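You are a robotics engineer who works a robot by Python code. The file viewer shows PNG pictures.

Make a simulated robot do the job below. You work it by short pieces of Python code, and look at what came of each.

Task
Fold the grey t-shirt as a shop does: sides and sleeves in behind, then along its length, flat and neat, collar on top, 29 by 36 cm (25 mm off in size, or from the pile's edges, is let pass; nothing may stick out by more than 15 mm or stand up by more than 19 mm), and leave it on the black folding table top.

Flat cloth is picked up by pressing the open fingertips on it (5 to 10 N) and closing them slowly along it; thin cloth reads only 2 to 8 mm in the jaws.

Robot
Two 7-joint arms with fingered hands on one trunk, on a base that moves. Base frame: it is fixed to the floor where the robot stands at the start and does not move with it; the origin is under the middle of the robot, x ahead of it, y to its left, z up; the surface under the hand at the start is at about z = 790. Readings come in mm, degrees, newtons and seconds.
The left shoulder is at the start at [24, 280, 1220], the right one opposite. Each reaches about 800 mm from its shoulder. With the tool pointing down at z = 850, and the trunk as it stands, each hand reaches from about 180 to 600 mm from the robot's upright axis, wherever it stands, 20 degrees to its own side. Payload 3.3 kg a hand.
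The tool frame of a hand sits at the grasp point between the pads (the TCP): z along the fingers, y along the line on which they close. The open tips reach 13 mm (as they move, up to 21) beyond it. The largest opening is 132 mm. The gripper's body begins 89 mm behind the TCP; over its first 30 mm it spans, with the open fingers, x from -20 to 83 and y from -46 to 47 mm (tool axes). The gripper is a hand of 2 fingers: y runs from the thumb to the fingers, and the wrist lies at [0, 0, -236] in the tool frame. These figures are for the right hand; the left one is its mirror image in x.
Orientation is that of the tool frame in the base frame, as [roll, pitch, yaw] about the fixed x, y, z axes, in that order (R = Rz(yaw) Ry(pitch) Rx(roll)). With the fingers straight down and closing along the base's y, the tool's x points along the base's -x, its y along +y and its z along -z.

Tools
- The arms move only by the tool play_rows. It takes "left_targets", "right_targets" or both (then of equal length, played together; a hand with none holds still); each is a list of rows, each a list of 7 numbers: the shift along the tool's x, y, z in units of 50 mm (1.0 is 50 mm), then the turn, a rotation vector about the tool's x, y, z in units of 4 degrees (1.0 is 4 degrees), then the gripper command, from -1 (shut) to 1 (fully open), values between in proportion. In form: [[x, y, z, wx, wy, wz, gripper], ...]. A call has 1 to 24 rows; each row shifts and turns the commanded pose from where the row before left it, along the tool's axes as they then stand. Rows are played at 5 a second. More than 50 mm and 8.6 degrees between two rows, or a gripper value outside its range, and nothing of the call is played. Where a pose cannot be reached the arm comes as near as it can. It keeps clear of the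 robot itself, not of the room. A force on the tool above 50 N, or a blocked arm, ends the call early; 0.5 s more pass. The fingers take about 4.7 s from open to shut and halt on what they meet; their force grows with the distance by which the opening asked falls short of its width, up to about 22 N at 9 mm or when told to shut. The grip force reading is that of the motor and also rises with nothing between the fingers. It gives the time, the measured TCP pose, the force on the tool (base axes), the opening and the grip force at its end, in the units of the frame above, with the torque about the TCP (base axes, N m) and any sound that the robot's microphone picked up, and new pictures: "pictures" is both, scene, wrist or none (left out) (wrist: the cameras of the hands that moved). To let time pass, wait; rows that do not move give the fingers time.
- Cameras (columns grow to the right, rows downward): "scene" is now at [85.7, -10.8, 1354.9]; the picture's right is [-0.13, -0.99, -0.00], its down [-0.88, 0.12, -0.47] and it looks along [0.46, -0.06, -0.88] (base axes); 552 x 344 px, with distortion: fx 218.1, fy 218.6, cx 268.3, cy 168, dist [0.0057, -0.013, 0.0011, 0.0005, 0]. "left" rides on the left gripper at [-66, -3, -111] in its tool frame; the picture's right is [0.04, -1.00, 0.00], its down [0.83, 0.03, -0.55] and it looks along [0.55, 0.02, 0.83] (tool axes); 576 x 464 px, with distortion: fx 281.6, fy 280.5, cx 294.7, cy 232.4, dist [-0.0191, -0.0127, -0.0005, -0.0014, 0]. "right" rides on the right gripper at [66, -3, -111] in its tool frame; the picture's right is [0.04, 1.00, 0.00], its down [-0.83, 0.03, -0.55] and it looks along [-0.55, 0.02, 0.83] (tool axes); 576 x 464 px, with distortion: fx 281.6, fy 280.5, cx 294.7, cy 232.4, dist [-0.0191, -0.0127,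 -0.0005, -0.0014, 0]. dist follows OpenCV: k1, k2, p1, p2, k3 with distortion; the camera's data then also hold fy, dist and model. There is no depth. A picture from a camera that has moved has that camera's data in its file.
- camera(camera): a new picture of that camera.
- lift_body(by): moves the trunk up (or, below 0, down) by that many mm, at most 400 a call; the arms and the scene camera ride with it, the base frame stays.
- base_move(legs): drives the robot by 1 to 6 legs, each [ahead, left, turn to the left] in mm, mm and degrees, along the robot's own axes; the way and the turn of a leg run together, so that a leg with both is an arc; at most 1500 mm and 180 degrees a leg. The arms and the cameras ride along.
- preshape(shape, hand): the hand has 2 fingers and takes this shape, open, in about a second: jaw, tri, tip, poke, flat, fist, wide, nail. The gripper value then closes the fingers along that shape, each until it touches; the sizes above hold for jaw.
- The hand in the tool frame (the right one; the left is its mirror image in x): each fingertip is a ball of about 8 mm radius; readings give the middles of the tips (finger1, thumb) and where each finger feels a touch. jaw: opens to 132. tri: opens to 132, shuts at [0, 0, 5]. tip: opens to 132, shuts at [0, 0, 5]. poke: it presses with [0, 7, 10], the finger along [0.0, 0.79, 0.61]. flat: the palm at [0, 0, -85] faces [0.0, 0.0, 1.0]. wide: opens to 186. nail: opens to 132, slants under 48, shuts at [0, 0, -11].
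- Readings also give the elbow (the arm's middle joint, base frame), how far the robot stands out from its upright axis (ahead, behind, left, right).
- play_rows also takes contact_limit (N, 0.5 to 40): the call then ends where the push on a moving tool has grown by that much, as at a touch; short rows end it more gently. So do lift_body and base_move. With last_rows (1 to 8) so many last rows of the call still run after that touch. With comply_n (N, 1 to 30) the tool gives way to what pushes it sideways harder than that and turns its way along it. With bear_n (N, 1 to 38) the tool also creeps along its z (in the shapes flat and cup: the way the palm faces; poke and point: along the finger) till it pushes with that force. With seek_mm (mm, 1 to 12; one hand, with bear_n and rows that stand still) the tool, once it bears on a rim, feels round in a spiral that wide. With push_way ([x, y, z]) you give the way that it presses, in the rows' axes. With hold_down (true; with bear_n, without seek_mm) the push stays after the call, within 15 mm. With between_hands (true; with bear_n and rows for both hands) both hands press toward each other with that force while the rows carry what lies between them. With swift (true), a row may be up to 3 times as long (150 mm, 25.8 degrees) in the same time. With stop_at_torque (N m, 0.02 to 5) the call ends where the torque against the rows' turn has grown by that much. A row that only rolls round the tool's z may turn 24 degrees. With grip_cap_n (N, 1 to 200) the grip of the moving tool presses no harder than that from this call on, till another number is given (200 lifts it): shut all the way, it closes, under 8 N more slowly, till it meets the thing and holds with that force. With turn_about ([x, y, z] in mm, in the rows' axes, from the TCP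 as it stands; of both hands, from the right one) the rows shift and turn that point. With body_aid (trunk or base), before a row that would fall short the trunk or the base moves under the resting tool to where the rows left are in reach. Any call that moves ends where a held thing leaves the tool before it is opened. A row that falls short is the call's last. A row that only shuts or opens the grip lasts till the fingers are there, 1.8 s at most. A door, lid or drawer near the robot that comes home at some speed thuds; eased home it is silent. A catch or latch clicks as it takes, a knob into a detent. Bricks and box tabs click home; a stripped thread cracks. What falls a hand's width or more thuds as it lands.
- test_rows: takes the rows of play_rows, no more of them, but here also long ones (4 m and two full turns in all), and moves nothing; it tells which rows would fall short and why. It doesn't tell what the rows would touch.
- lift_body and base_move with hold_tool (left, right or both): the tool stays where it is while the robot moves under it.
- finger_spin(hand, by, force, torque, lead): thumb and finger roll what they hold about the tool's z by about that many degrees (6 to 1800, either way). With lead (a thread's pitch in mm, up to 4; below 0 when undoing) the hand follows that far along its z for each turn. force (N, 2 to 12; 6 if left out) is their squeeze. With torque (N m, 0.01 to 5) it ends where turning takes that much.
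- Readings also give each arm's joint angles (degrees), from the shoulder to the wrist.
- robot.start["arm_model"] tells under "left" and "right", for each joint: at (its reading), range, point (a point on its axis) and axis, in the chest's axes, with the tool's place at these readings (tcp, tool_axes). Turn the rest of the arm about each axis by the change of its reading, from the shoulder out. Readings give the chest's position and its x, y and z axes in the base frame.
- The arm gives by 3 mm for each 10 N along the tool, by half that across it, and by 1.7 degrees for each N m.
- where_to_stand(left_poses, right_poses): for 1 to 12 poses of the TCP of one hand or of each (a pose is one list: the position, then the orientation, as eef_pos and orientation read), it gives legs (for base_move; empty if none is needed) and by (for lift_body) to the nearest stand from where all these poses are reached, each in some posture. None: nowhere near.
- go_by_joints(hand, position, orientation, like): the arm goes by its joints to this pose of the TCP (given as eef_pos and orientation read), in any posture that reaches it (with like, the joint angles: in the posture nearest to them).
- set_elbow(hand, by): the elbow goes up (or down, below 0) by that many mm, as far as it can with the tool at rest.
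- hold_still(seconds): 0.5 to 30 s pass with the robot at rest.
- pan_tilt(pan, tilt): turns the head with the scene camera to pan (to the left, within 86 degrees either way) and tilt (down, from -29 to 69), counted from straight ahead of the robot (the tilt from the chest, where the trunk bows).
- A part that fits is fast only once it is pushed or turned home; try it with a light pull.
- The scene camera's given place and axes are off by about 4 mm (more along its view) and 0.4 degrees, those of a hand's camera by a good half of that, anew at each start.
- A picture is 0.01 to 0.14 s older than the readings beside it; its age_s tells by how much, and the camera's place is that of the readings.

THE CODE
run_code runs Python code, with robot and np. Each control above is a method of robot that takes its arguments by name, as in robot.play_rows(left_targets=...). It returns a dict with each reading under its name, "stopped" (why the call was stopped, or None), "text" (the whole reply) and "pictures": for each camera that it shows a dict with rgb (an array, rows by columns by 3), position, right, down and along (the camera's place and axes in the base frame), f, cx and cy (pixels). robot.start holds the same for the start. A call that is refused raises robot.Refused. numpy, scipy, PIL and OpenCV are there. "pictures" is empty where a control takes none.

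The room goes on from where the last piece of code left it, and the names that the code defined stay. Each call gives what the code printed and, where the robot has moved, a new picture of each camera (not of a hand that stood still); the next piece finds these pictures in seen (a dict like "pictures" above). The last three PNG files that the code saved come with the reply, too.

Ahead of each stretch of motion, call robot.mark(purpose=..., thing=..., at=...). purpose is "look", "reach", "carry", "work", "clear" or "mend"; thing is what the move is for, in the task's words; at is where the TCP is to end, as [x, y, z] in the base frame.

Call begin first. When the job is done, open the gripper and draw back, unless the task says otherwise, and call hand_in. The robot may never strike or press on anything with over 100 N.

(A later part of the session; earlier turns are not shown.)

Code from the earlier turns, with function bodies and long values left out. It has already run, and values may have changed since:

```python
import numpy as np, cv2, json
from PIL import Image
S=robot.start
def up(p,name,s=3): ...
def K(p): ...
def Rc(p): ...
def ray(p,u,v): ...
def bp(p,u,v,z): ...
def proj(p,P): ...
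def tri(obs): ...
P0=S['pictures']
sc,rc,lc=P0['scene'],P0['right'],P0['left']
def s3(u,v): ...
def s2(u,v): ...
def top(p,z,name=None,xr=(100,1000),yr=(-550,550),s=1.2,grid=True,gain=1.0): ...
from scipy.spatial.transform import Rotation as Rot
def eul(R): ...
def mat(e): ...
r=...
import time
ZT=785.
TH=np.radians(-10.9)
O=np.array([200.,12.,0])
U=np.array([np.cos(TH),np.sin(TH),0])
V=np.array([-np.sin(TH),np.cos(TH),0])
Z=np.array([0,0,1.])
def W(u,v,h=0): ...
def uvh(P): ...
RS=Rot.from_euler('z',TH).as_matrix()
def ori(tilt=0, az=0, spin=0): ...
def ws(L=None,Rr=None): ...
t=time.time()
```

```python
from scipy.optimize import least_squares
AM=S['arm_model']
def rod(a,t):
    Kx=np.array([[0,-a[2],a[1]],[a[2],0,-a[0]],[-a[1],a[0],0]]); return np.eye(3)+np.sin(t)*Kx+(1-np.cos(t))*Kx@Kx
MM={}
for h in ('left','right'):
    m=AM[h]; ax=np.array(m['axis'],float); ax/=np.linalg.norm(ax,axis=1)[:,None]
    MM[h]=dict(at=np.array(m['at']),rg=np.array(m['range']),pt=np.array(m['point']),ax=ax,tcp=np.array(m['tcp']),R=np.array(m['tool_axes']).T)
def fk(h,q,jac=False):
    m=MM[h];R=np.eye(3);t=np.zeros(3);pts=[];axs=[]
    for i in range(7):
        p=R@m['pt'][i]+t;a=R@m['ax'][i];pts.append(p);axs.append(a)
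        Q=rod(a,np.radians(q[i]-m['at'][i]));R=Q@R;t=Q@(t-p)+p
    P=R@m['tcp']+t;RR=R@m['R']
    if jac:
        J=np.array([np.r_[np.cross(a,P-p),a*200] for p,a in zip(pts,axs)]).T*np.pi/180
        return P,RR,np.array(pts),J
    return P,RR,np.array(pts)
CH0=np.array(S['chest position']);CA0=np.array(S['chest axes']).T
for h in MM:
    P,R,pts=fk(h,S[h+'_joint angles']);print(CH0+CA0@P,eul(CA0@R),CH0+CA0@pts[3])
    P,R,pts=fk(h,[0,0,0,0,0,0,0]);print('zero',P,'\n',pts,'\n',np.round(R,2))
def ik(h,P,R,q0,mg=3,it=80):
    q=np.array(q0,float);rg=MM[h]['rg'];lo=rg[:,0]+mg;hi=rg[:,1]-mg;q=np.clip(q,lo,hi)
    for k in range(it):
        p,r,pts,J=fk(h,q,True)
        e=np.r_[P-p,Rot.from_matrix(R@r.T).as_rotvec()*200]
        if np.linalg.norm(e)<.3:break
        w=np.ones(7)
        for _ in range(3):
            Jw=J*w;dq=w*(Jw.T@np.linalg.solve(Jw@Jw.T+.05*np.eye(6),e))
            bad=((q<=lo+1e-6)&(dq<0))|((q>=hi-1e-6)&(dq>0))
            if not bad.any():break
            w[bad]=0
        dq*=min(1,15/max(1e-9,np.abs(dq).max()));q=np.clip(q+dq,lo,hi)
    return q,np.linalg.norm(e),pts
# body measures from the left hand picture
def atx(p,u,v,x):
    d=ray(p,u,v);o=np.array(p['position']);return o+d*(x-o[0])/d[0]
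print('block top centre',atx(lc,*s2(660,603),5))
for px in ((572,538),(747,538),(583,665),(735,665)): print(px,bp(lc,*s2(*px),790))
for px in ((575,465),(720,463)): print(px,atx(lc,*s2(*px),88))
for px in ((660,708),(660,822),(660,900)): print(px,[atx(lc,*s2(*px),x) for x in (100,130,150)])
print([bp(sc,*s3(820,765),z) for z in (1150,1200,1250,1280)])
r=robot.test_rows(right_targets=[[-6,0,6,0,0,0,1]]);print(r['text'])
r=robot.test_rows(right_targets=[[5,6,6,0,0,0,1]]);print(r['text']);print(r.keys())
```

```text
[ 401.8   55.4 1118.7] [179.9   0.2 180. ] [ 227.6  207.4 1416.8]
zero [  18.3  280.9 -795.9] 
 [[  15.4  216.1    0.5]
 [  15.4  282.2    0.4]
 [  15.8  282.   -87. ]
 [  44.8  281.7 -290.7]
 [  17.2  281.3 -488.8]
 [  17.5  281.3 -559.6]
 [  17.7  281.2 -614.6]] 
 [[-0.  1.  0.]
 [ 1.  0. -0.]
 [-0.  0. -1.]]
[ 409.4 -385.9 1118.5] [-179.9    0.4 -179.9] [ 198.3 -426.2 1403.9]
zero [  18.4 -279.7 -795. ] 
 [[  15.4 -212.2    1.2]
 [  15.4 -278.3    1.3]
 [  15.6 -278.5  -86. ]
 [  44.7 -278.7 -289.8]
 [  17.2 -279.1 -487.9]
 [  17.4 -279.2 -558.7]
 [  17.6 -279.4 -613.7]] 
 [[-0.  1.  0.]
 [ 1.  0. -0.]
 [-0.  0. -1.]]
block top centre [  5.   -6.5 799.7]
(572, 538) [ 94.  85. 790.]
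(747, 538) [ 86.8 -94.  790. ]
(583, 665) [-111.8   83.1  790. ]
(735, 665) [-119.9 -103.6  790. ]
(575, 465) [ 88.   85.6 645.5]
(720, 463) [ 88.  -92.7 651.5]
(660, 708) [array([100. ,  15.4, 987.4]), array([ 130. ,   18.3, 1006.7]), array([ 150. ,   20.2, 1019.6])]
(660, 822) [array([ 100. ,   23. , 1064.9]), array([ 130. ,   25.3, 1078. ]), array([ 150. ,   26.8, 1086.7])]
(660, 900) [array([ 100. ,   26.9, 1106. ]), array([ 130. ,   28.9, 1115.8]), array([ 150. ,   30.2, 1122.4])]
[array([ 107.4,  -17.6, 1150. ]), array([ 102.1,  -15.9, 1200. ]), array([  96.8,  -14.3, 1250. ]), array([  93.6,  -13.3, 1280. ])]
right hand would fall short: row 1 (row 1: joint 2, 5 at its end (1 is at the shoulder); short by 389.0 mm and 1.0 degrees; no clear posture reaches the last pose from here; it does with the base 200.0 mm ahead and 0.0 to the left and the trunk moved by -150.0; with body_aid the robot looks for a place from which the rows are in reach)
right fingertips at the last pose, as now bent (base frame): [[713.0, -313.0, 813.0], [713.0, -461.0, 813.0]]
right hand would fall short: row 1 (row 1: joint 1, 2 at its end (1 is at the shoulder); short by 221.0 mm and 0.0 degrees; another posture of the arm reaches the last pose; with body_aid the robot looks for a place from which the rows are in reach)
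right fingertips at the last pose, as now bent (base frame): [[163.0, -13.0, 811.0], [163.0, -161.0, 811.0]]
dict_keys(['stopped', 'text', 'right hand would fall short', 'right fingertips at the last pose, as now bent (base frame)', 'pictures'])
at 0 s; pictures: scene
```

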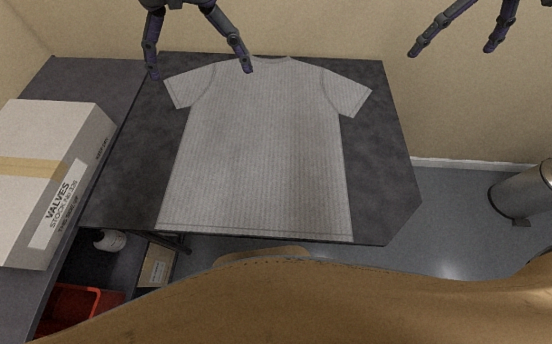

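```python
for h in MM:
    m=MM[h];R=np.eye(3);axs=[]
    for i in range(7):
        a=R@m['ax'][i];axs.append(a);R=rod(a,np.radians(-m['at'][i]))@R
    print(h,np.round(np.array(axs),2).tolist())
def orib(tilt=0,az=0,spin=0): return RS.T@ori(tilt,az,spin)
t=time.time()
for dz in (0,100):
  for spin in (0,180):
    print('right hand, dz',dz,'spin',spin)
    for x in (260,220,180,140):
        row=[]
        for y in (200,120,40,-40,-120,-200):
            l,b=ws(None,[(np.array([x,y,800.+dz]),orib(0,0,spin))])
            row.append('ok' if (l==[] and b==0) else ('b%d'%b if l==[] else '--'))
        print(x,row)
print(time.time()-t)
```

```text
left [[0.0, -1.0, 0.0], [1.0, 0.0, 0.0], [-0.0, 0.0, 1.0], [0.0, -1.0, 0.0], [1.0, 0.0, 0.0], [0.0, -1.0, 0.0], [-0.0, 0.0, 1.0]]
right [[0.0, -1.0, 0.0], [-1.0, 0.0, -0.0], [0.0, -0.0, -1.0], [-0.0, -1.0, 0.0], [-1.0, 0.0, -0.0], [-0.0, -1.0, 0.0], [0.0, -0.0, -1.0]]
right hand, dz 0 spin 0
260 ['--', '--', '--', 'ok', 'ok', 'ok']
220 ['--', '--', '--', 'ok', 'ok', 'ok']
180 ['--', '--', '--', 'ok', 'ok', 'ok']
140 ['--', '--', '--', 'b100', 'b100', 'b100']
right hand, dz 0 spin 180
260 ['--', '--', '--', 'ok', 'ok', 'ok']
220 ['--', '--', '--', 'ok', 'ok', 'ok']
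180 ['--', '--', '--', 'ok', 'ok', 'ok']
140 ['--', '--', '--', 'b100', 'b100', 'b100']
right hand, dz 100 spin 0
260 ['--', '--', '--', 'ok', 'ok', 'ok']
220 ['--', '--', '--', 'ok', 'ok', 'ok']
180 ['--', '--', '--', 'ok', 'ok', 'b100']
140 ['--', '--', '--', '--', '--', 'b200']
right hand, dz 100 spin 180
260 ['--', '--', '--', 'ok', 'ok', 'ok']
220 ['--', '--', '--', 'ok', 'ok', 'b100']
180 ['--', '--', '--', 'ok', 'ok', 'b100']
140 ['--', '--', '--', '--', '--', 'b200']
13.550453424453735
at 0 s; pictures: scene
```

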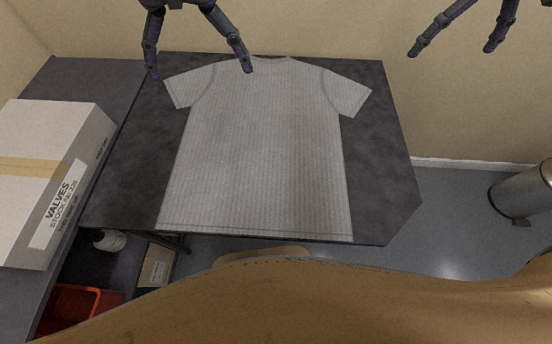

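```python
def Rz(d): return Rot.from_euler('z',d,degrees=True).as_matrix()
def stand_T(st):
    # st=(u,v,heading in shirt frame,dz) -> chest origin and axes in base frame
    u,v,ps,dz=st; Rb=RS@Rz(ps); o=W(u,v); o[2]=0
    return o+Rb@np.array([8.,-2,1219+dz]), Rb@CA0
def tochest(st,P,R):
    c,A=stand_T(st); return A.T@(P-c),A.T@R
def boxd(p,lo,hi): return np.linalg.norm(np.maximum(np.maximum(lo-p,p-hi),0),axis=-1)
def clear(h,q):
    P,R,pts=fk(h,q); s=1 if h=='right' else -1
    lo=np.array([-110,-175,-225.]);hi=np.array([100,175,70.])
    L=[(pts[3]+(pts[4]-pts[3])*t,42) for t in (0,.33,.66,1)]+[(pts[5],42),(pts[6],42),(P-R[:,2]*120,45),(P-R[:,2]*111+R[:,0]*66*s,25),(P-R[:,2]*50,30),(P,15)]
    L+=[(pts[1]+(pts[3]-pts[1])*.7,42)]
    return min(boxd(p,lo,hi)-r for p,r in L)
def marg(h,q):
    rg=MM[h]['rg'];return np.minimum(q-rg[:,0],rg[:,1]-q).min()
rng=np.random.default_rng(0)
def allik(h,P,R,n=14,mg=4):
    rg=MM[h]['rg'];out=[]
    for k in range(n):
        q0=rg[:,0]+(rg[:,1]-rg[:,0])*(.15+.7*rng.random(7))
        q,e,pts=ik(h,P,R,q0,mg=mg,it=40)
        if e<1: out.append((q,marg(h,q),clear(h,q),pts[3]))
    return out
def virt(st,P,R):
    p,r=tochest(st,P,R); return CH0+CA0@p,CA0@r
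def okv(st,h,P,R):
    p,r=virt(st,P,R)
    l,b=ws([(p,r)],None) if h=='left' else ws(None,[(p,r)])
    return 'ok' if (l==[] and b==0) else ('b%d'%b if l==[] else '--')
print('robot now',uvh([0.7,0,0]))
t=time.time()
for st in [(-140,110,35,-150),(-140,110,35,-100),(-140,110,45,-150),(-150,70,35,-150),(-130,70,45,-150),(-130,130,25,-150),(-140,160,35,-150)]:
    c,A=stand_T(st); sh=uvh(c+A@np.array([15,-280,0]))
    az=np.degrees(np.arctan2(365-sh[1],520-sh[0]))
    far=[okv(st,'right',W(520,365,12),ori(t_,az,az+180)) for t_ in (35,45,55,65)]
    near=[okv(st,'left',W(20,235,15),ori(t_,0,0)) for t_ in (-15,0,15)]
    print(st,'sh',sh,'az %.0f'%az,'d %.0f'%np.hypot(365-sh[1],520-sh[0]),far,'near',tochest(st,W(20,235,15),np.eye(3))[0],near)
print(time.time()-t)
```

```text
robot now [-193.4  -49.5 -785. ]
(-140, 110, 35, -150) sh [  40.6 -107.8  283.2] az 45 d 673 ['--', '--', '--', 'b-200'] near [ 201.    12.2 -264.4] ['b-100', 'ok', '--']
(-140, 110, 35, -100) sh [  40.6 -107.8  333.2] az 45 d 673 ['--', '--', '--', 'b-200'] near [ 202.1   12.1 -314.4] ['--', 'ok', 'b100']
(-140, 110, 45, -150) sh [ 75.7 -73.1 283.2] az 45 d 624 ['--', 'b-100', 'ok', 'ok'] near [ 199.7  -23.2 -264.4] ['--', 'b-100', '--']
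(-150, 70, 35, -150) sh [  30.6 -147.8  283.2] az 46 d 709 ['--', '--', '--', '--'] near [ 232.1   39.2 -263.7] ['ok', 'ok', 'ok']
(-130, 70, 45, -150) sh [  85.7 -113.1  283.2] az 48 d 646 ['--', '--', 'b-100', 'b-100'] near [ 220.9   12.2 -263.9] ['--', 'ok', 'ok']
(-130, 130, 25, -150) sh [  10.  -115.9  283.2] az 43 d 701 ['--', '--', '--', '--'] near [ 178.5   33.3 -265. ] ['ok', 'ok', '--']
(-140, 160, 35, -150) sh [ 40.6 -57.8 283.2] az 41 d 639 ['--', '--', 'b-100', 'b-100'] near [ 172.3  -28.8 -265. ] ['--', '--', '--']
8.045349597930908
at 0 s; pictures: scene
```

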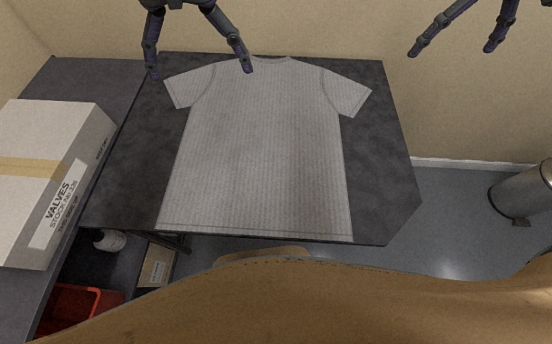

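```python
cur={h:(np.array(S[h+'_eef_pos']),mat(S[h+'_orientation'])) for h in MM}
def row(P0,R0,P1,R1,g):
    return [*(R0.T@(P1-P0)/50),*(np.degrees(Rot.from_matrix(R0.T@R1).as_rotvec())/4),g]
def tv(h,P,R):
    r=robot.test_rows(**{h+'_targets':[[float(a) for a in row(*cur[h],P,R,1)]]})
    return r['text'].split('\n')[0]
st=(-140,110,35,-150)
for tl in (35,45,55,65):
  for sp in (0,180):
    P,R=W(520,365,12),ori(tl,45,45+sp)
    p,r=tochest(st,P,R)
    so=allik('right',p,r,10)
    print(tl,sp,'wrist d %.0f'%np.linalg.norm(p-236*r[:,2]-[15,-280,0]),tv('right',*virt(st,P,R))[:230])
    for q,m,c,e in sorted(so,key=lambda a:-a[1])[:2]: print('    ',q,'%.0f %.0f'%(m,c),e)
```

```text
35 0 wrist d 544 right hand would fall short: row 1 (row 1: joint 2, 5 at its end (1 is at the shoulder); short by 268.0 mm and 25.0 degrees; another posture of the arm reaches the last pose; with body_aid the robot looks for a place from which th
     [ 74.2   1.3 -30.1  27.2 -41.1 -51.1 -39.4] 24 110 [ 302.7 -271.   -53.5]
     [ 68.6  -0.3 -18.8  34.4 -32.2 -60.3 -53.1] 23 106 [ 296.5 -267.7  -79.2]
35 180 wrist d 544 right hand would fall short: row 1 (row 1: joint 1, 2 at its end (1 is at the shoulder); short by 183.0 mm and 80.0 degrees; another posture of the arm reaches the last pose; with body_aid the robot looks for a place from which th
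     [  91.3   -4.4 -116.5   18.   -46.6   12.8 -154. ] 16 95 [ 304.1 -231.    -3.8]
     [ 62.4  -7.1  -5.5  42.1  -5.  -68.5  94.6] 16 87 [ 284.5 -239.6 -106.7]
45 0 wrist d 517 right hand would fall short: row 1 (row 1: joint 1, 2 at its end (1 is at the shoulder); short by 207.0 mm and 24.0 degrees; another posture of the arm reaches the last pose; with body_aid the robot looks for a place from which th
     [ 79.4  14.6 -76.8  50.  -43.6 -27.8   6.1] 38 136 [ 300.5 -324.9  -44.7]
     [ 76.4  14.3 -69.3  49.9 -44.  -31.7   0.1] 37 135 [ 298.5 -324.7  -55.9]
45 180 wrist d 517 right hand would fall short: row 1 (row 1: joint 1, 2, 7 at its end (1 is at the shoulder); short by 118.0 mm and 52.0 degrees; another posture of the arm reaches the last pose; with body_aid the robot looks for a place from which
     [ 62.4   9.2 -35.6  52.3 -37.7 -50.5 148.1] 24 120 [ 283.5 -308.8 -111.7]
     [ 53.   -0.7 -13.7  57.4 -16.9 -61.9 111.7] 22 90 [ 264.9 -268.2 -151.2]
55 0 wrist d 499 right hand would fall short: row 1 (row 1: joint 1, 2 at its end (1 is at the shoulder); short by 159.0 mm and 23.0 degrees; another posture of the arm reaches the last pose; with body_aid the robot looks for a place from which th
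     [ 77.6  21.7 -87.8  64.8 -27.1 -32.   10.6] 45 151 [ 290.2 -360.   -57.1]
     [ 77.4  21.7 -87.5  64.6 -27.1 -32.   10.3] 45 151 [ 290.1 -359.8  -57.6]
55 180 wrist d 499 right hand would fall short: row 1 (row 1: joint 1, 7 at its end (1 is at the shoulder); short by 116.0 mm and 51.0 degrees; another posture of the arm reaches the last pose; with body_aid the robot looks for a place from which th
     [ 53.2  13.5 -38.8  65.4 -22.6 -47.2 142.3] 30 121 [ 259.2 -329.2 -152.2]
     [  87.7   19.4 -108.6   65.2  -24.   -26.2 -152.1] 20 149 [ 298.4 -349.9  -17.9]
65 0 wrist d 490 right hand would fall short: row 1 (row 1: joint 1, 2 at its end (1 is at the shoulder); short by 135.0 mm and 22.0 degrees; another posture of the arm reaches the last pose; with body_aid the robot looks for a place from which th
     [ 61.9  24.1 -73.3  70.5  -6.7 -37.3 -14.8] 47 149 [ 263.9 -372.7 -120.9]
     [ 59.9  23.5 -69.7  70.5  -6.7 -37.6 -18.2] 47 147 [ 260.9 -370.5 -128.3]
65 180 wrist d 490 right hand would fall short: row 1 (row 1: joint 1, 7 at its end (1 is at the shoulder); short by 114.0 mm and 50.0 degrees; another posture of the arm reaches the last pose; with body_aid the robot looks for a place from which th
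     [ 40.6   7.7 -27.4  70.5  -3.9 -40.4 116.2] 31 95 [ 224.2 -305.  -201.9]
     [ 40.6   7.6 -27.2  70.5  -3.9 -40.5 115.9] 31 94 [ 224.  -304.3 -202.2]
at 0 s; pictures: scene
```

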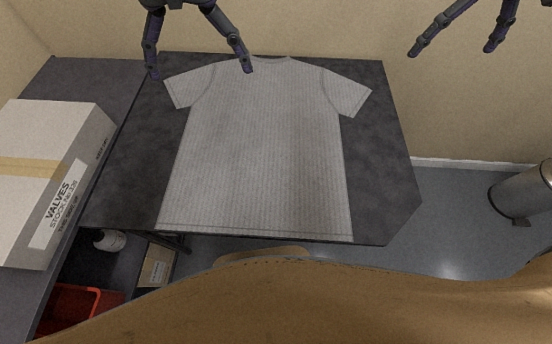

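```python
print('leg foot',uvh(bp(sc,*s3(570,760),0)),'shelf foot',uvh(bp(sc,*s3(552,705),0)),uvh(bp(sc,*s3(520,840),0)))
print('shelf foot lc',uvh(bp(lc,*s2(398,430),0)),uvh(bp(lc,*s2(408,625),0)),uvh(bp(lc,*s2(410,745),0)))
for z in (150,250,300):
    print(z,'base sc',[bp(sc,*s3(*p),z)[:2] for p in ((640,795),(665,768),(890,736),(925,760))],'lc',[bp(lc,*s2(*p),z)[:2] for p in ((510,432),(522,472),(545,440),(560,585),(748,462),(742,530))])
print('box',[uvh(bp(sc,*s3(*p),ZT)) for p in ((350,378),(138,812))])
for p in ((285,310),(30,298)):
    print([uvh(bp(sc,*s3(*p),ZT+h)) for h in (100,130,160)])
for z in (0,200,400,600,800): print('rack',z,[uvh(bp(lc,*s2(*p),z))[:2] for p in ((722,672),(895,552),(1030,515),(1150,645))])
def crop(p,box,name,s=6,gain=1.0):
    x0,y0,x1,y1=box;im=cv2.resize(p['rgb'][y0:y1,x0:x1],None,fx=s,fy=s,interpolation=cv2.INTER_CUBIC)
    Image.fromarray(np.clip(255*(im/255.)**(1/gain),0,255).astype(np.uint8)).save(name)
crop(sc,(60,205,330,344),'c1.png',5,1.6);crop(lc,(120,180,576,464),'c2.png',3,1.4)
```

```text
leg foot [  22.3  424.2 -785. ] shelf foot [ 122.7  483.9 -785. ] [-119.6  485.4 -785. ]
shelf foot lc [-512.2  462.  -785. ] [-1250.3   457.3  -785. ] [-1971.5   471.2  -785. ]
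150 base sc [array([206.6, 257. ]), array([243.5, 213.8]), array([ 243.9, -179.2]), array([ 197.3, -231.5])] lc [array([-146.2,  253.4]), array([-254.2,  238.3]), array([-169.8,  177.9]), array([-624.5,  175.6]), array([-246.6, -282.1]), array([-450.5, -290.9])]
250 base sc [array([196.5, 234.7]), array([230.4, 195.1]), array([ 230.8, -165.2]), array([ 188. , -213.2])] lc [array([-88.8, 234.7]), array([-186.7,  220.9]), array([-110.2,  166.1]), array([-522.7,  164.1]), array([-179.8, -251.2]), array([-364.8, -259.2])]
300 base sc [array([191.5, 223.6]), array([223.9, 185.8]), array([ 224.2, -158.2]), array([ 183.4, -204. ])] lc [array([-60.1, 225.3]), array([-153. ,  212.3]), array([-80.4, 160.3]), array([-471.8,  158.3]), array([-146.5, -235.7]), array([-322. , -243.3])]
box [array([321.5, 484.3,   0. ]), array([-114.2,  492.1,    0. ])]
[array([324.2, 487.8, 100. ]), array([296.6, 453.9, 130. ]), array([269.1, 419.9, 160. ])]
[array([331.2, 766.3, 100. ]), array([303.2, 714.6, 130. ]), array([275.1, 662.8, 160. ])]
rack 0 [array([-1333.6,  -617.3]), array([-713.5, -965.8]), array([ -524.8, -1292.6]), array([-1001.3, -2096.5])]
rack 200 [array([-1073.9,  -502. ]), array([-554.9, -793.8]), array([ -396.9, -1067.4]), array([ -795.7, -1740.3])]
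rack 400 [array([-814.3, -386.8]), array([-396.2, -621.8]), array([-269. , -842.1]), array([ -590.2, -1384.1])]
rack 600 [array([-554.6, -271.5]), array([-237.6, -449.7]), array([-141.1, -616.8]), array([ -384.7, -1027.9])]
rack 800 [array([-295. , -156.3]), array([ -78.9, -277.7]), array([ -13.2, -391.6]), array([-179.2, -671.7])]
at 0 s; pictures: c1.png, c2.png
```

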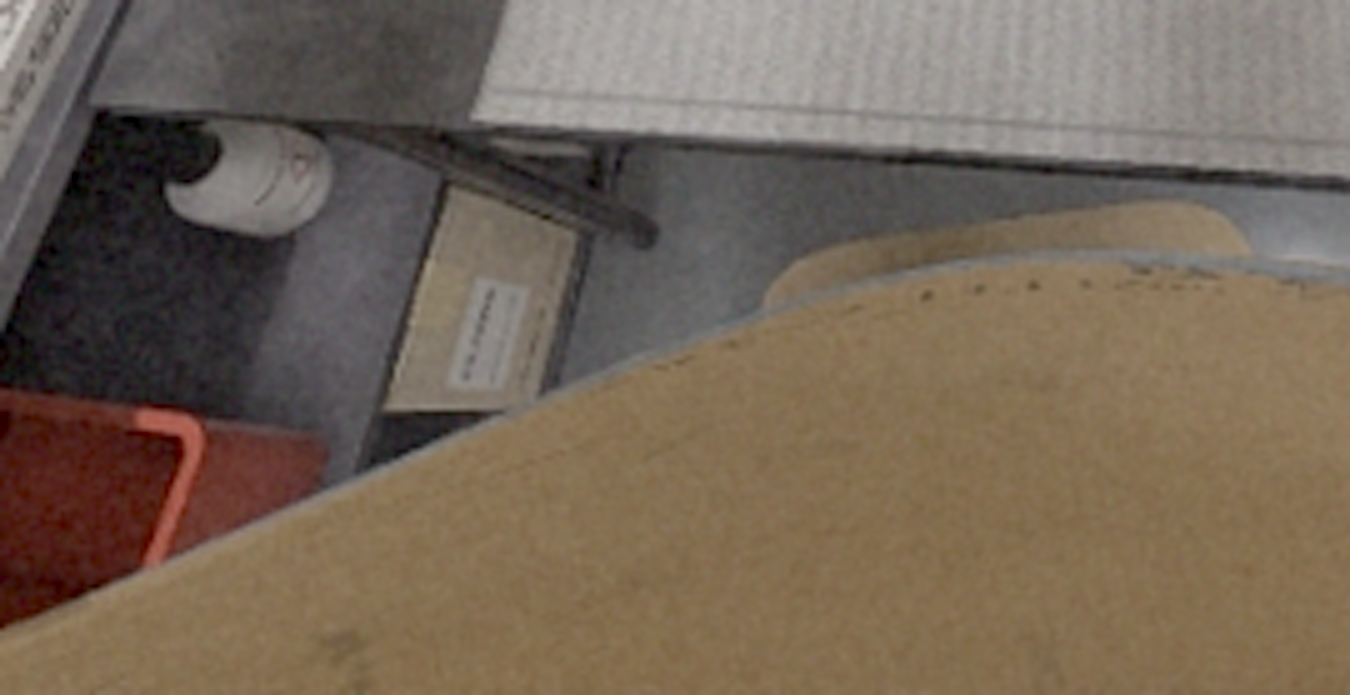

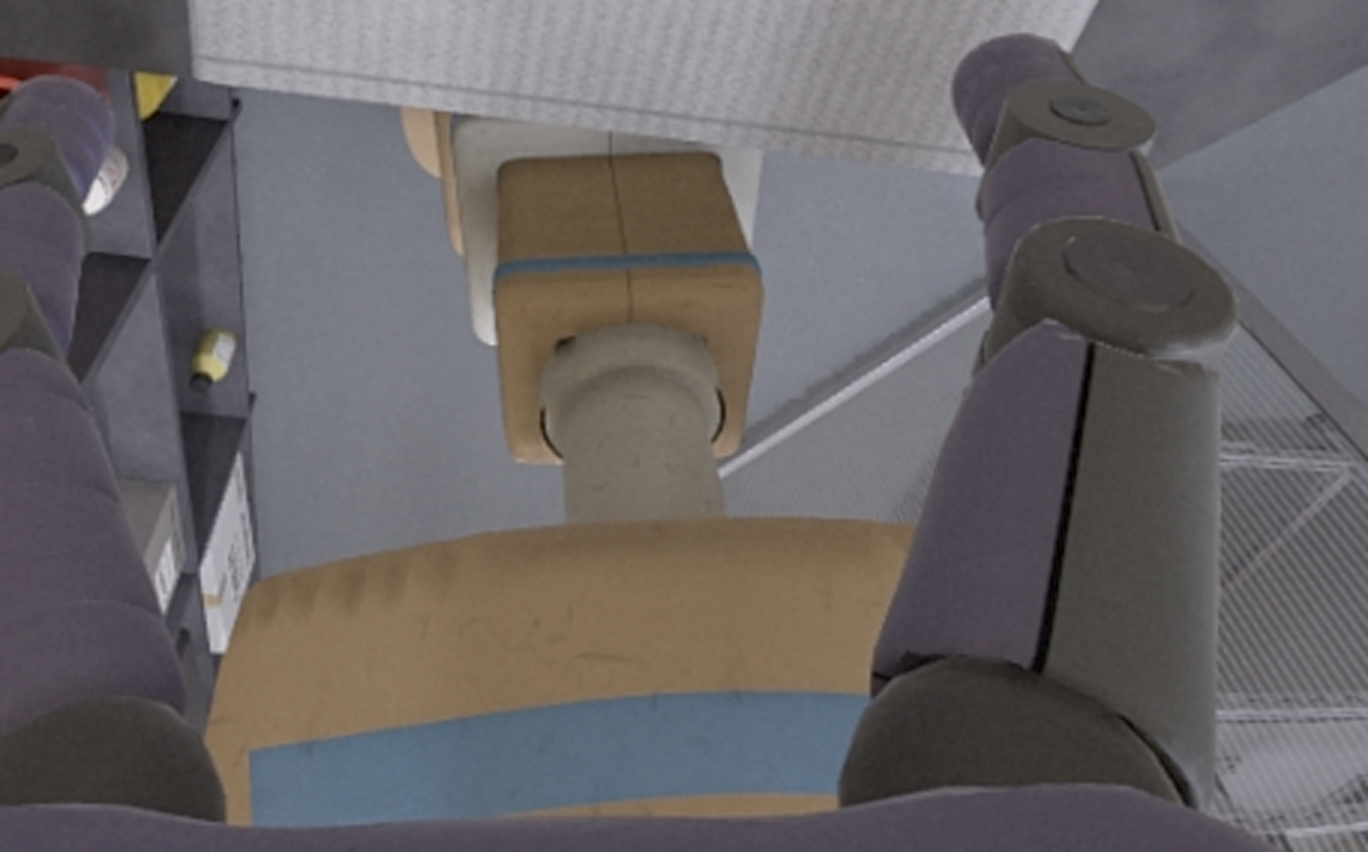

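```python
from scipy.spatial.transform import Slerp
def slerp(R0,R1,t): return R0@Rot.from_rotvec(Rot.from_matrix(R0.T@R1).as_rotvec()*t).as_matrix()
def roll_u(d,R): return Rot.from_rotvec(U*np.radians(d)).as_matrix()@R   # +d: hand body goes to -v
def follow(h,q,seq,verbose=True):
    out=[]
    for st,P,R in seq:
        p,r=tochest(st,P,R); q,e,pts=ik(h,p,r,q,mg=2)
        # ease toward mid range in the null space
        rg=MM[h]['rg'];mid=rg.mean(1);hr=(rg[:,1]-rg[:,0])/2
        for _ in range(3):
            J=fk(h,q,True)[3];n=np.linalg.svd(J)[2][-1];g=((q-mid)/hr)**5/hr
            q2,e2,pts2=ik(h,p,r,q-n*np.clip(300*(n@g),-2,2),mg=2)
            if e2<max(e,.5): q,e,pts=q2,e2,pts2
        c,A=stand_T(st)
        if verbose: print('  ',uvh(P),q,'err %.0f marg %.0f clr %.0f'%(e,marg(h,q),clear(h,q)),'elb',uvh(c+A@pts[3]))
        out.append(q)
    return out
stA=(-145,105,35,-140); stB=(-145,-5,35,-140)
Rf0=ori(45,38,38+180); Rf1=roll_u(25,ori(15,10,-25+180))
seqR=[(stA,W(500,290,130),Rf0),(stA,W(545,355,12),Rf0),(stA,W(550,345,12),Rf0),(stA,W(550,290,100),slerp(Rf0,Rf1,.2)),(stA,W(550,200,175),slerp(Rf0,Rf1,.45)),(stB,W(550,90,175),slerp(Rf0,Rf1,.45)),(stB,W(550,0,100),slerp(Rf0,Rf1,.8)),(stB,W(550,-55,20),Rf1)]
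p,r=tochest(*seqR[0])
for q,m,c,e in sorted(allik('right',p,r,16),key=lambda a:-a[1])[:3]:
    print('R');follow('right',q,seqR)
Rn0=ori(0,0,0)
seqL=[(stA,W(30,235,110),Rn0),(stA,W(18,232,15),Rn0),(stA,W(18,220,15),Rn0),(stA,W(18,190,55),Rn0),(stB,W(18,80,55),Rn0),(stB,W(18,72,20),Rn0)]
print('L from now');follow('left',np.array(S['left_joint angles']),[(stA,W(160,380,190),ori(0,0,35)),(stA,W(100,300,150),ori(0,0,17))]+seqL)
p,r=tochest(*seqL[1])
for q,m,c,e in sorted(allik('left',p,r,16),key=lambda a:-a[1])[:2]:
    print('L');follow('left',q,seqL)
```

```text
R
   [500. 290. 130.] [ 112.5   24.  -114.5   81.   -51.1  -15.  -126.1] err 0 marg 32 clr 153 elb [303.8 -38.6 384.3]
   [545. 355.  12.] [  91.5    4.9 -120.1   38.8  -34.7   -5.4 -139.2] err 0 marg 27 clr 117 elb [274.6  56.1 282. ]
   [550. 345.  12.] [  91.9    7.2 -119.7   41.4  -34.4   -6.1 -139.6] err 0 marg 27 clr 122 elb [281.2  46.5 284.3]
   [550. 290. 100.] [ 104.3   20.3 -110.7   58.5  -49.4   -5.5 -127.9] err 0 marg 35 clr 149 elb [305.7 -14.7 348.9]
   [550. 200. 175.] [ 114.4   34.2 -104.1   67.   -63.9    2.1 -117.2] err 0 marg 20 clr 175 elb [310.9 -90.1 389.3]
   [550.  90. 175.] [ 114.6   34.2 -104.4   67.   -63.7    2.2 -117.1] err 0 marg 20 clr 175 elb [ 310.8 -200.1  389.8]
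   [550.  -0. 100.] [ 106.1   51.  -100.2   74.4  -62.1    4.8 -103.5] err 0 marg 22 clr 213 elb [ 318.  -277.9  342.3]
   [550. -55.  20.] [ 94.7  59.3 -99.4  73.3 -53.6   8.9 -99.2] err 0 marg 30 clr 229 elb [ 311.8 -315.6  300.4]
R
   [500. 290. 130.] [ 54.8  -1.4   2.2  80.9 -51.  -89.4 136.9] err 0 marg 22 clr 95 elb [237.4  37.7 144.7]
   [545. 355.  12.] [ 62.7   4.6 -31.4  43.1 -23.4 -51.7 136.3] err 0 marg 28 clr 110 elb [259.3  35.2 177. ]
   [550. 345.  12.] [ 61.7   6.  -30.   45.1 -24.5 -52.3 135.9] err 0 marg 29 clr 112 elb [261.9  27.6 172.7]
   [550. 290. 100.] [ 62.2   5.6  -4.3  60.4 -43.8 -76.6 146.8] err 0 marg 25 clr 118 elb [269.1  20.7 178.9]
   [550. 200. 175.] [  69.2   -2.1   30.5   70.1  -55.1 -106.2  147.8] err 0 marg 9 clr 112 elb [265.9  46.2 208. ]
   [550.  90. 175.] [  68.8   -2.2   30.    70.6  -53.2 -106.1  146.4] err 0 marg 9 clr 112 elb [265.2 -63.7 206.4]
   [550.  -0. 100.] [  61.9   -1.4   47.9   78.4  -47.1 -112.   146.7] err 0 marg 3 clr 110 elb [259.  -81.3 168.7]
   [550. -55.  20.] [  54.6    2.5   56.9   76.   -42.7 -107.3  146.2] err 0 marg 8 clr 114 elb [ 254.2 -112.2  134.4]
R
   [500. 290. 130.] [ 51.1  -3.  -12.2  85.4  21.7 -90.5  78.6] err 0 marg 20 clr 81 elb [219.3  44.  128.6]
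   [545. 355.  12.] [ 56.6 -10.4  -2.1  45.4  13.7 -55.5  80.6] err 0 marg 13 clr 73 elb [210.5  77.  155.4]
   [550. 345.  12.] [ 55.5  -9.3  -1.6  47.6  12.5 -56.7  80.5] err 0 marg 14 clr 74 elb [212.4  71.3 150.3]
   [550. 290. 100.] [ 58.2  -6.1  -0.6  65.5  21.3 -81.2  83. ] err 0 marg 17 clr 86 elb [228.5  62.8 160.9]
   [550. 200. 175.] [  64.1    3.3    0.3   75.9   29.4 -104.9   88.6] err 0 marg 10 clr 116 elb [267.4  30.7 187.6]
   [550.  90. 175.] [  64.1    3.4    0.3   75.9   29.4 -104.9   88.6] err 0 marg 10 clr 116 elb [267.4 -79.3 187.6]
   [550.  -0. 100.] [  54.8    9.    11.4   80.3   37.6 -110.9   92.9] err 0 marg 4 clr 124 elb [ 266.8 -121.2  146.8]
   [550. -55.  20.] [  48.7    9.    25.    76.4   41.1 -107.2   89.8] err 0 marg 8 clr 121 elb [ 254.8 -137.   120.8]
L from now
   [160. 380. 190.] [ 137.6  -11.7 -125.9   69.2  -63.4   58.2 -100.1] err 0 marg 11 clr 59 elb [-71.6 398.6 486.5]
   [100. 300. 150.] [ 136.1   -6.1 -107.8   95.9  -61.1   42.   -92.2] err 0 marg 17 clr 72 elb [-82.2 420.4 491. ]
   [ 30. 235. 110.] [133.9  -8.6 -98.  115.  -56.7  31.6 -84.9] err 0 marg 14 clr 50 elb [-73.  410.4 484.5]
   [ 18. 232.  15.] [ 121.6  -15.3 -107.3  118.4  -53.9   14.3  -81.3] err 0 marg 8 clr 43 elb [-30.7 401.4 426. ]
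   [ 18. 220.  15.] [ 121.3  -17.3 -106.1  117.1  -54.7   14.7  -80.2] err 0 marg 6 clr 36 elb [-27.6 391.9 423.4]
   [ 18. 190.  55.] [126.9 -19.3 -98.3 114.1 -56.8  22.2 -77.4] err 0 marg 4 clr 13 elb [-37.8 372.2 446.6]
   [18. 80. 55.] [126.9 -19.3 -98.3 114.1 -56.8  22.2 -77.4] err 0 marg 4 clr 13 elb [-37.8 262.3 446.5]
   [18. 72. 20.] [105.7 -21.  -91.6 110.7 -78.   10.1 -82.4] err 3 marg 2 clr 21 elb [ -3.9 276.2 359.6]
L
   [ 30. 235. 110.] [123.   -8.6 -87.8 113.2 -73.8  27.5 -88.6] err 0 marg 10 clr 53 elb [-48.6 427.2 445.2]
   [ 18. 232.  15.] [111.8 -13.3 -99.6 117.2 -68.   11.4 -84. ] err 0 marg 10 clr 45 elb [-19.  420.4 388.1]
   [ 18. 220.  15.] [112.8 -15.6 -99.7 116.  -66.9  12.  -82.7] err 0 marg 7 clr 38 elb [-16.9 408.1 390.9]
   [ 18. 190.  55.] [119.6 -18.9 -93.1 113.  -67.4  19.7 -79.8] err 0 marg 4 clr 14 elb [-24.8 383.4 420.2]
   [18. 80. 55.] [120.6 -18.9 -93.8 113.2 -66.   20.  -79.5] err 0 marg 4 clr 14 elb [-26.4 272.2 423.9]
   [18. 72. 20.] [105.7 -21.  -91.6 110.7 -78.   10.1 -82.4] err 3 marg 2 clr 21 elb [ -3.9 276.2 359.6]
L
   [ 30. 235. 110.] [127.9  -8.4 -92.3 114.  -66.3  29.5 -87. ] err 0 marg 15 clr 51 elb [-59.2 421.1 463.5]
   [ 18. 232.  15.] [ 116.1  -14.  -103.   117.8  -61.9   12.8  -82.9] err 0 marg 9 clr 44 elb [-23.7 413.2 405.2]
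   [ 18. 220.  15.] [ 116.4  -16.2 -102.4  116.5  -61.7   13.2  -81.6] err 0 marg 7 clr 37 elb [-21.2 402.  405.2]
   [ 18. 190.  55.] [122.7 -19.  -95.3 113.5 -63.   20.8 -78.9] err 0 marg 4 clr 13 elb [-30.  379.3 431.6]
   [18. 80. 55.] [123.2 -19.  -95.6 113.6 -62.3  21.  -78.7] err 0 marg 4 clr 13 elb [-30.9 268.5 433.5]
   [18. 72. 20.] [105.7 -21.  -91.6 110.7 -78.   10.1 -82.4] err 3 marg 2 clr 21 elb [ -3.9 276.2 359.6]
at 0 s; pictures: none, as the robot has not moved
```

```python
last=S
def upd(r):
    global last
    last=r
    return r
def pose(h): return np.array(last[h+'_eef_pos']),mat(last[h+'_orientation'])
def show(r=None,hands=('left','right')):
    r=r or last
    print('t',r['clock'],'stopped',r['stopped'],'base',r.get('robot x, y, heading'),'chest',r.get('chest position'))
    for h in hands:
        print(' ',h,uvh(r[h+'_eef_pos']),'ori',r[h+'_orientation'],'F',r[h+'_ft_force'],'open',r[h+'_opening'],'gf',r[h+'_grasp_force'],'tips',r[h+'_fingertips'],'q',r[h+'_joint angles'])
robot.mark(purpose='reach',thing='grey t-shirt',at=[406,53,976])
r=upd(robot.lift_body(by=-140));show();print(r['text'])
```

```text
t 2.3 stopped None base [0.7, -0.0, 0.2] chest [18.8, -1.6, 1079.5]
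  left [193.9  79.6 191.9] ori [179.9, 0.0, -180.0] F [0.4, -0.3, 0.1] open 132.0 gf 0.1 tips [[-0.1, 74.3, 5.3], [0.0, -75.4, 4.9]] q [144.6, -8.6, -125.6, 78.0, -56.7, 57.3, -92.2]
  right [ 285.  -351.8  191. ] ori [179.9, 0.1, -180.0] F [0.0, -0.3, 0.1] open 132.0 gf 0.1 tips [[-0.4, 74.0, 5.1], [-0.1, -74.2, 5.7]] q [-30.2, 146.3, 37.5, 87.9, -78.2, 43.7, 37.6]
clock: 2.3
left_eef_pos: [405.5, 53.5, 976.9]
left_orientation: [179.9, 0.0, -180.0]
left_ft_force: [0.4, -0.3, 0.1]
left_ft_torque: [0.05, 0.07, 0.0]
left_opening: 132.0
left_grasp_force: 0.1
left_shape: jaw
left_fingertips: [[-0.1, 74.3, 5.3], [0.0, -75.4, 4.9]]
left_joint angles: [144.6, -8.6, -125.6, 78.0, -56.7, 57.3, -92.2]
left_elbow: [228.0, 214.0, 1288.0]
right_eef_pos: [413.3, -387.3, 976.0]
right_orientation: [179.9, 0.1, -180.0]
right_ft_force: [0.0, -0.3, 0.1]
right_ft_torque: [0.04, 0.01, 0.01]
right_opening: 132.0
right_grasp_force: 0.1
right_shape: jaw
right_fingertips: [[-0.4, 74.0, 5.1], [-0.1, -74.2, 5.7]]
right_joint angles: [-30.2, 146.3, 37.5, 87.9, -78.2, 43.7, 37.6]
right_elbow: [195.0, -427.0, 1275.0]
trunk travel left (down, up): [-361.0, 400.0]
robot x, y, heading: [0.7, -0.0, 0.2]
stands out: [500.0, 280.0, 340.0, 500.0]
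chest position: [18.8, -1.6, 1079.5]
chest axes: [[0.9973, 0.0001, -0.074], [0.0, 1.0, 0.0015], [0.074, -0.0015, 0.9973]]
head pan, tilt: [-7.6, 61.9]
at 2 s; pictures: scene, right, left
```

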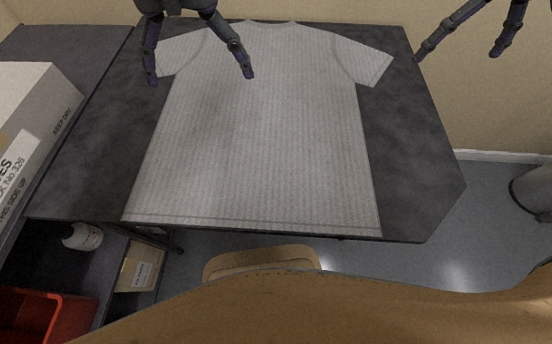

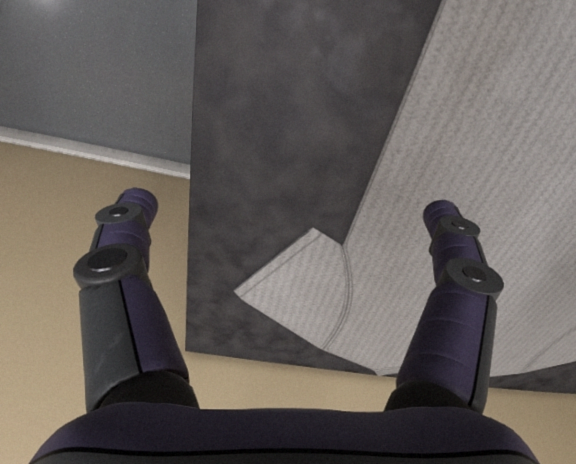

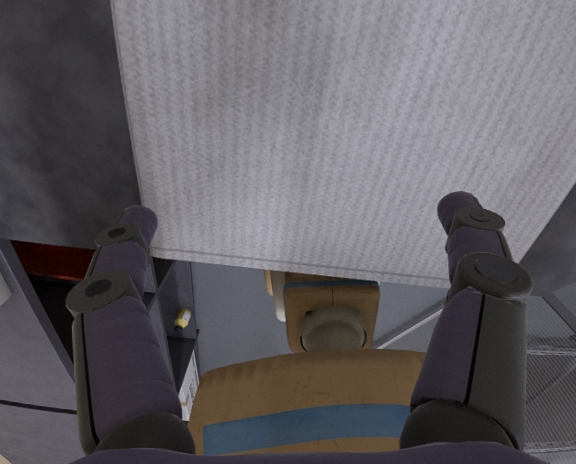

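```python
P1=dict(seen)
sc1,rc1,lc1=P1['scene'],P1['right'],P1['left']
def topu(p,h,name=None,ur=(-60,780),vr=(-480,480),s=1.3,grid=50,gain=1.0,marks=()):
    H=int((ur[1]-ur[0])*s);Wd=int((vr[1]-vr[0])*s)
    us=ur[1]-(np.arange(H)+.5)/s; vs=vr[1]-(np.arange(Wd)+.5)/s
    A,B=np.meshgrid(us,vs,indexing='ij')
    Pw=O+A.reshape(-1,1)*U+B.reshape(-1,1)*V+(ZT+h)*Z
    uv=proj(p,Pw).astype(np.float32)
    im=cv2.remap(p['rgb'],uv[:,0].reshape(H,Wd),uv[:,1].reshape(H,Wd),cv2.INTER_CUBIC)
    im=np.clip(im.astype(float)*gain,0,255).astype(np.uint8)
    if grid:
        ov=im.copy();ul=range(int(np.ceil(ur[0]/grid)*grid),int(ur[1])+1,grid);vl=range(int(np.ceil(vr[0]/grid)*grid),int(vr[1])+1,grid)
        for x in ul: r=int((ur[1]-x)*s); cv2.line(ov,(0,r),(Wd,r),(0,255,255),1)
        for y in vl: c=int((vr[1]-y)*s); cv2.line(ov,(c,0),(c,H),(0,255,255),1)
        im=cv2.addWeighted(ov,.2,im,.8,0)
        for x in ul: cv2.putText(im,str(x),(2,int((ur[1]-x)*s)-2),0,.4,(255,255,0),1)
        for y in vl: cv2.putText(im,str(y),(int((vr[1]-y)*s)+2,12),0,.4,(255,255,0),1)
    for (a,b) in marks: cv2.circle(im,(int((vr[1]-b)*s),int((ur[1]-a)*s)),4,(255,0,0),1)
    if name: Image.fromarray(im).save(name)
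    return im
for p in (sc1,rc1,lc1): print(p['position'],p['along'])
topu(sc1,0,'t1.png')
def blend(ims,name): Image.fromarray(np.hstack(ims)).save(name)
blend([topu(p,0,None,(360,740),(-460,-160),2,20) for p in (rc,rc1)],'t2.png')
blend([topu(p,0,None,(-40,200),(100,340),2.5,20) for p in (lc,lc1)],'t3.png')
print([atx(lc1,330,350,x) for x in (60,80,100,120)],atx(lc1,332,325,0))
```

```text
[ 101.1  -10.4 1214.4] [ 0.5 -0.1 -0.9]
[ 347.3 -390.5 1087.2] [ 0.6  0.  -0.8]
[ 472.1   51.5 1088.3] [-0.6  0.  -0.8]
[array([ 60. ,  10.8, 815.5]), array([ 80. ,  12.7, 828.7]), array([100. ,  14.7, 841.9]), array([120. ,  16.7, 855.2])] [ -0.   -4.9 719.5]
at 2 s; pictures: t1.png, t2.png, t3.png
```

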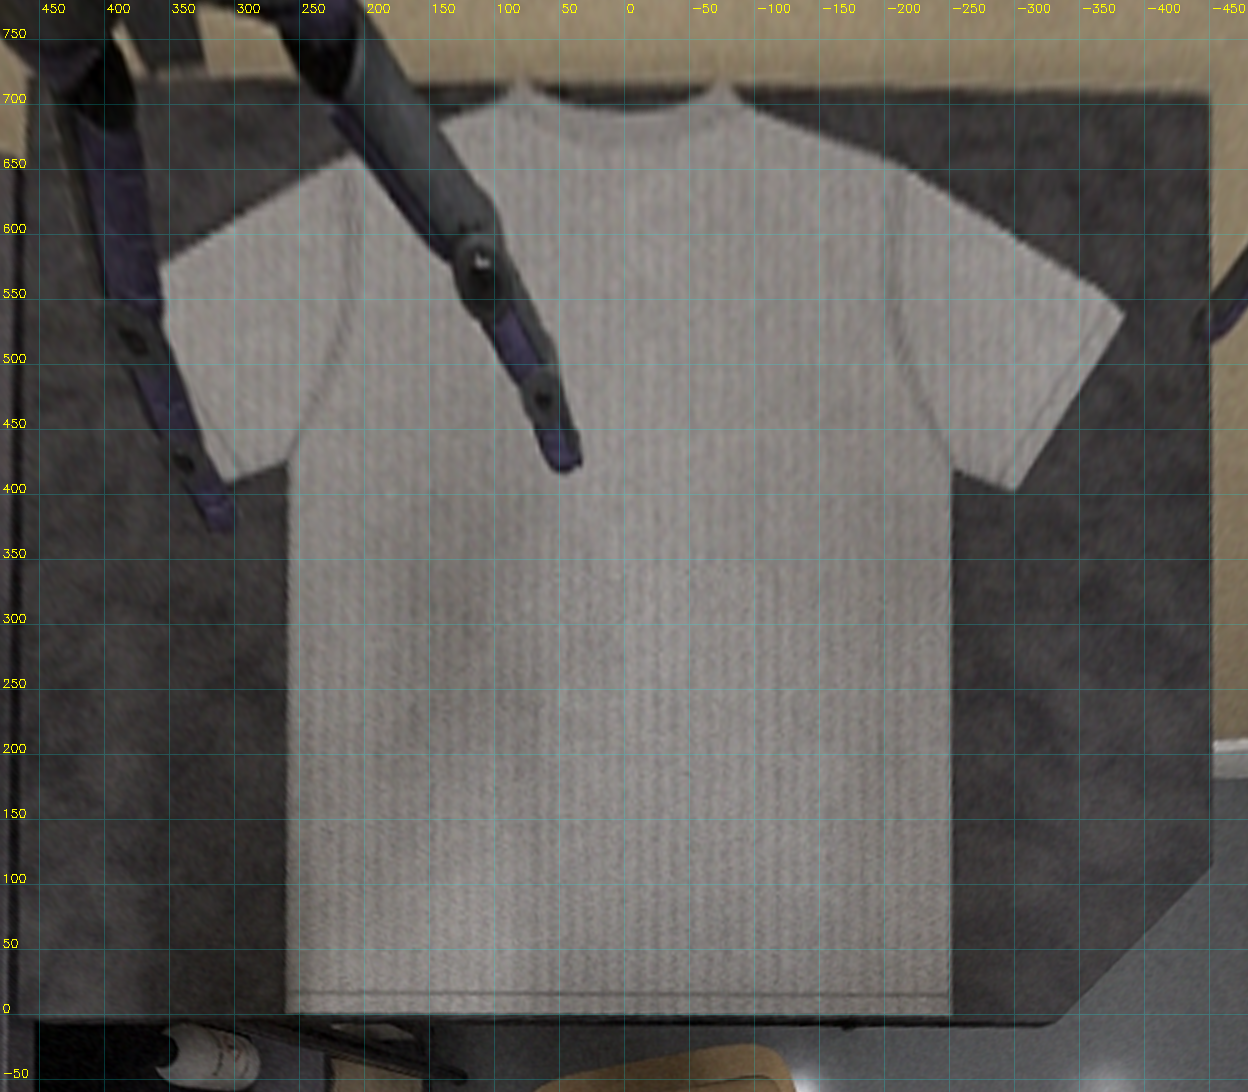

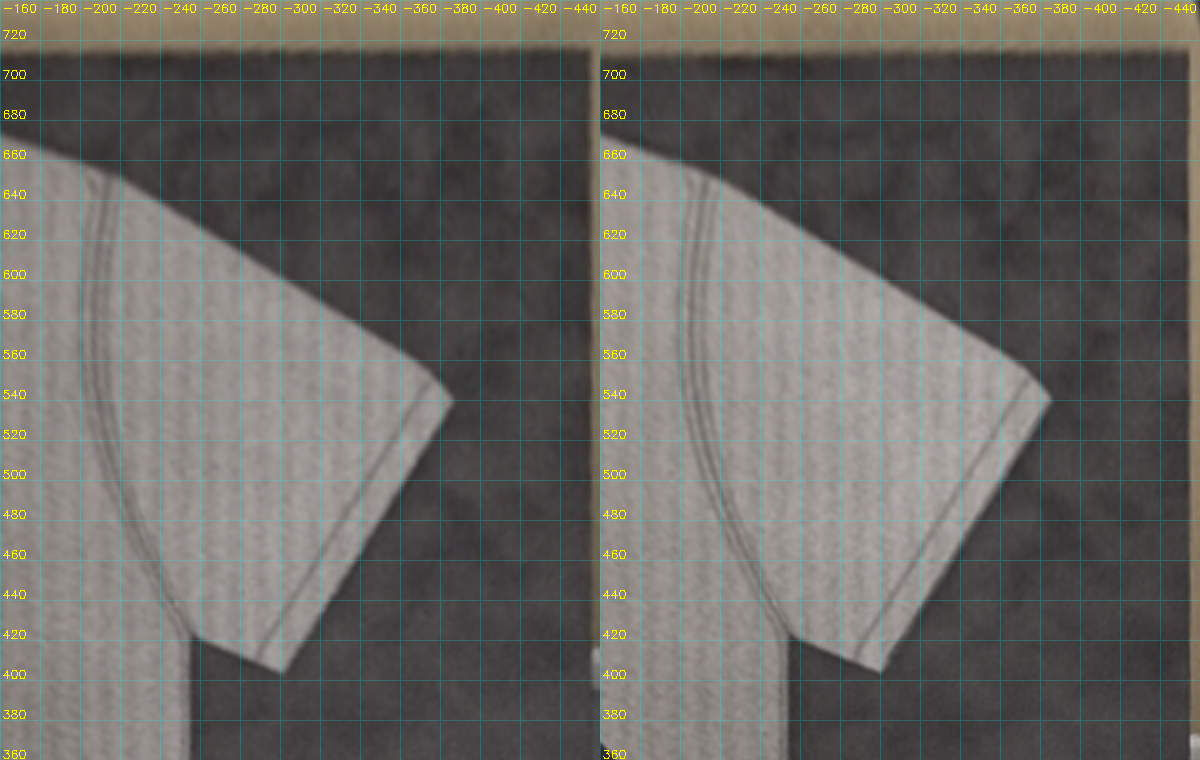

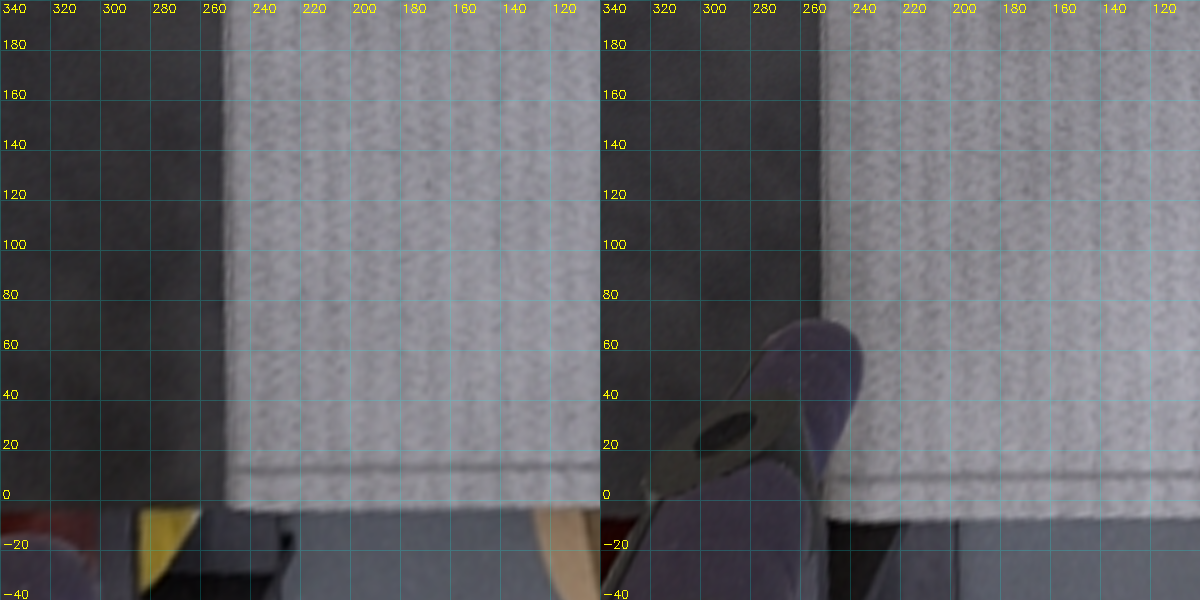

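```python
def stand_T(st):
    u,v,ps,dz=st; Rb=RS@Rz(ps); o=W(u,v); o[2]=0; k=-dz/140.
    return o+Rb@np.array([8.+10*k,-2,1219.3+dz]), Rb@Rot.from_euler('y',1.3+2.9*k,degrees=True).as_matrix()
def stand_now():
    x,y,hd=last['robot x, y, heading']; p=uvh([x,y,0]); return (p[0],p[1],hd-np.degrees(TH),last['chest position'][2]-1219.3)
def leg(st,frm=None):
    f=frm or stand_now(); d=Rz(-f[2])[:2,:2]@np.array([st[0]-f[0],st[1]-f[1]]); dt=st[2]-f[2]; th=np.radians(dt)
    if abs(th)>1e-3: d=np.linalg.solve(np.array([[np.sin(th),np.cos(th)-1],[1-np.cos(th),np.sin(th)]])/th,d)
    return [float(d[0]),float(d[1]),float(dt)]
stA=(-150,92,35,-140)
print(stand_now(),leg(stA))
robot.mark(purpose='reach',thing='grey t-shirt, left sleeve and hem corner',at=[float(a) for a in W(155,368,190)])
r=upd(robot.base_move(legs=[leg(stA)]));show();print(np.array(stand_now()));print(r['text'][:200])
```

```text
(np.float64(-193.43522612452253), np.float64(-49.47022634024266), np.float64(11.1), -139.79999999999995) [96.05282481285948, 113.99402608373131, 23.9]
t 4.3 stopped None base [67.9, 129.9, 24.3] chest [86.2, 136.8, 1079.4]
  left [148.6 369.6 191.3] ori [179.8, -0.1, -155.7] F [0.2, -0.3, -0.4] open 132.0 gf 0.1 tips [[-0.1, 74.3, 5.3], [0.0, -75.4, 4.9]] q [144.6, -8.7, -125.7, 77.9, -56.7, 57.4, -92.3]
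  right [409.6  13.9 190. ] ori [179.9, 0.1, -155.6] F [0.1, -0.2, -0.2] open 132.0 gf 0.1 tips [[-0.4, 74.0, 5.1], [-0.1, -74.2, 5.7]] q [-30.3, 146.3, 37.5, 87.9, -78.2, 43.7, 37.6]
[-152.    90.8   35.2 -139.9]
clock: 4.3
left_eef_pos: [415.8, 346.8, 976.3]
left_orientation: [179.8, -0.1, -155.7]
left_ft_force: [0.2, -0.3, -0.4]
left_ft_torque: [0.05, 0.03, 0.0]
left_opening: 132.0
left_grasp_force: 0.1
left
at 4 s; pictures: scene, right, left
```

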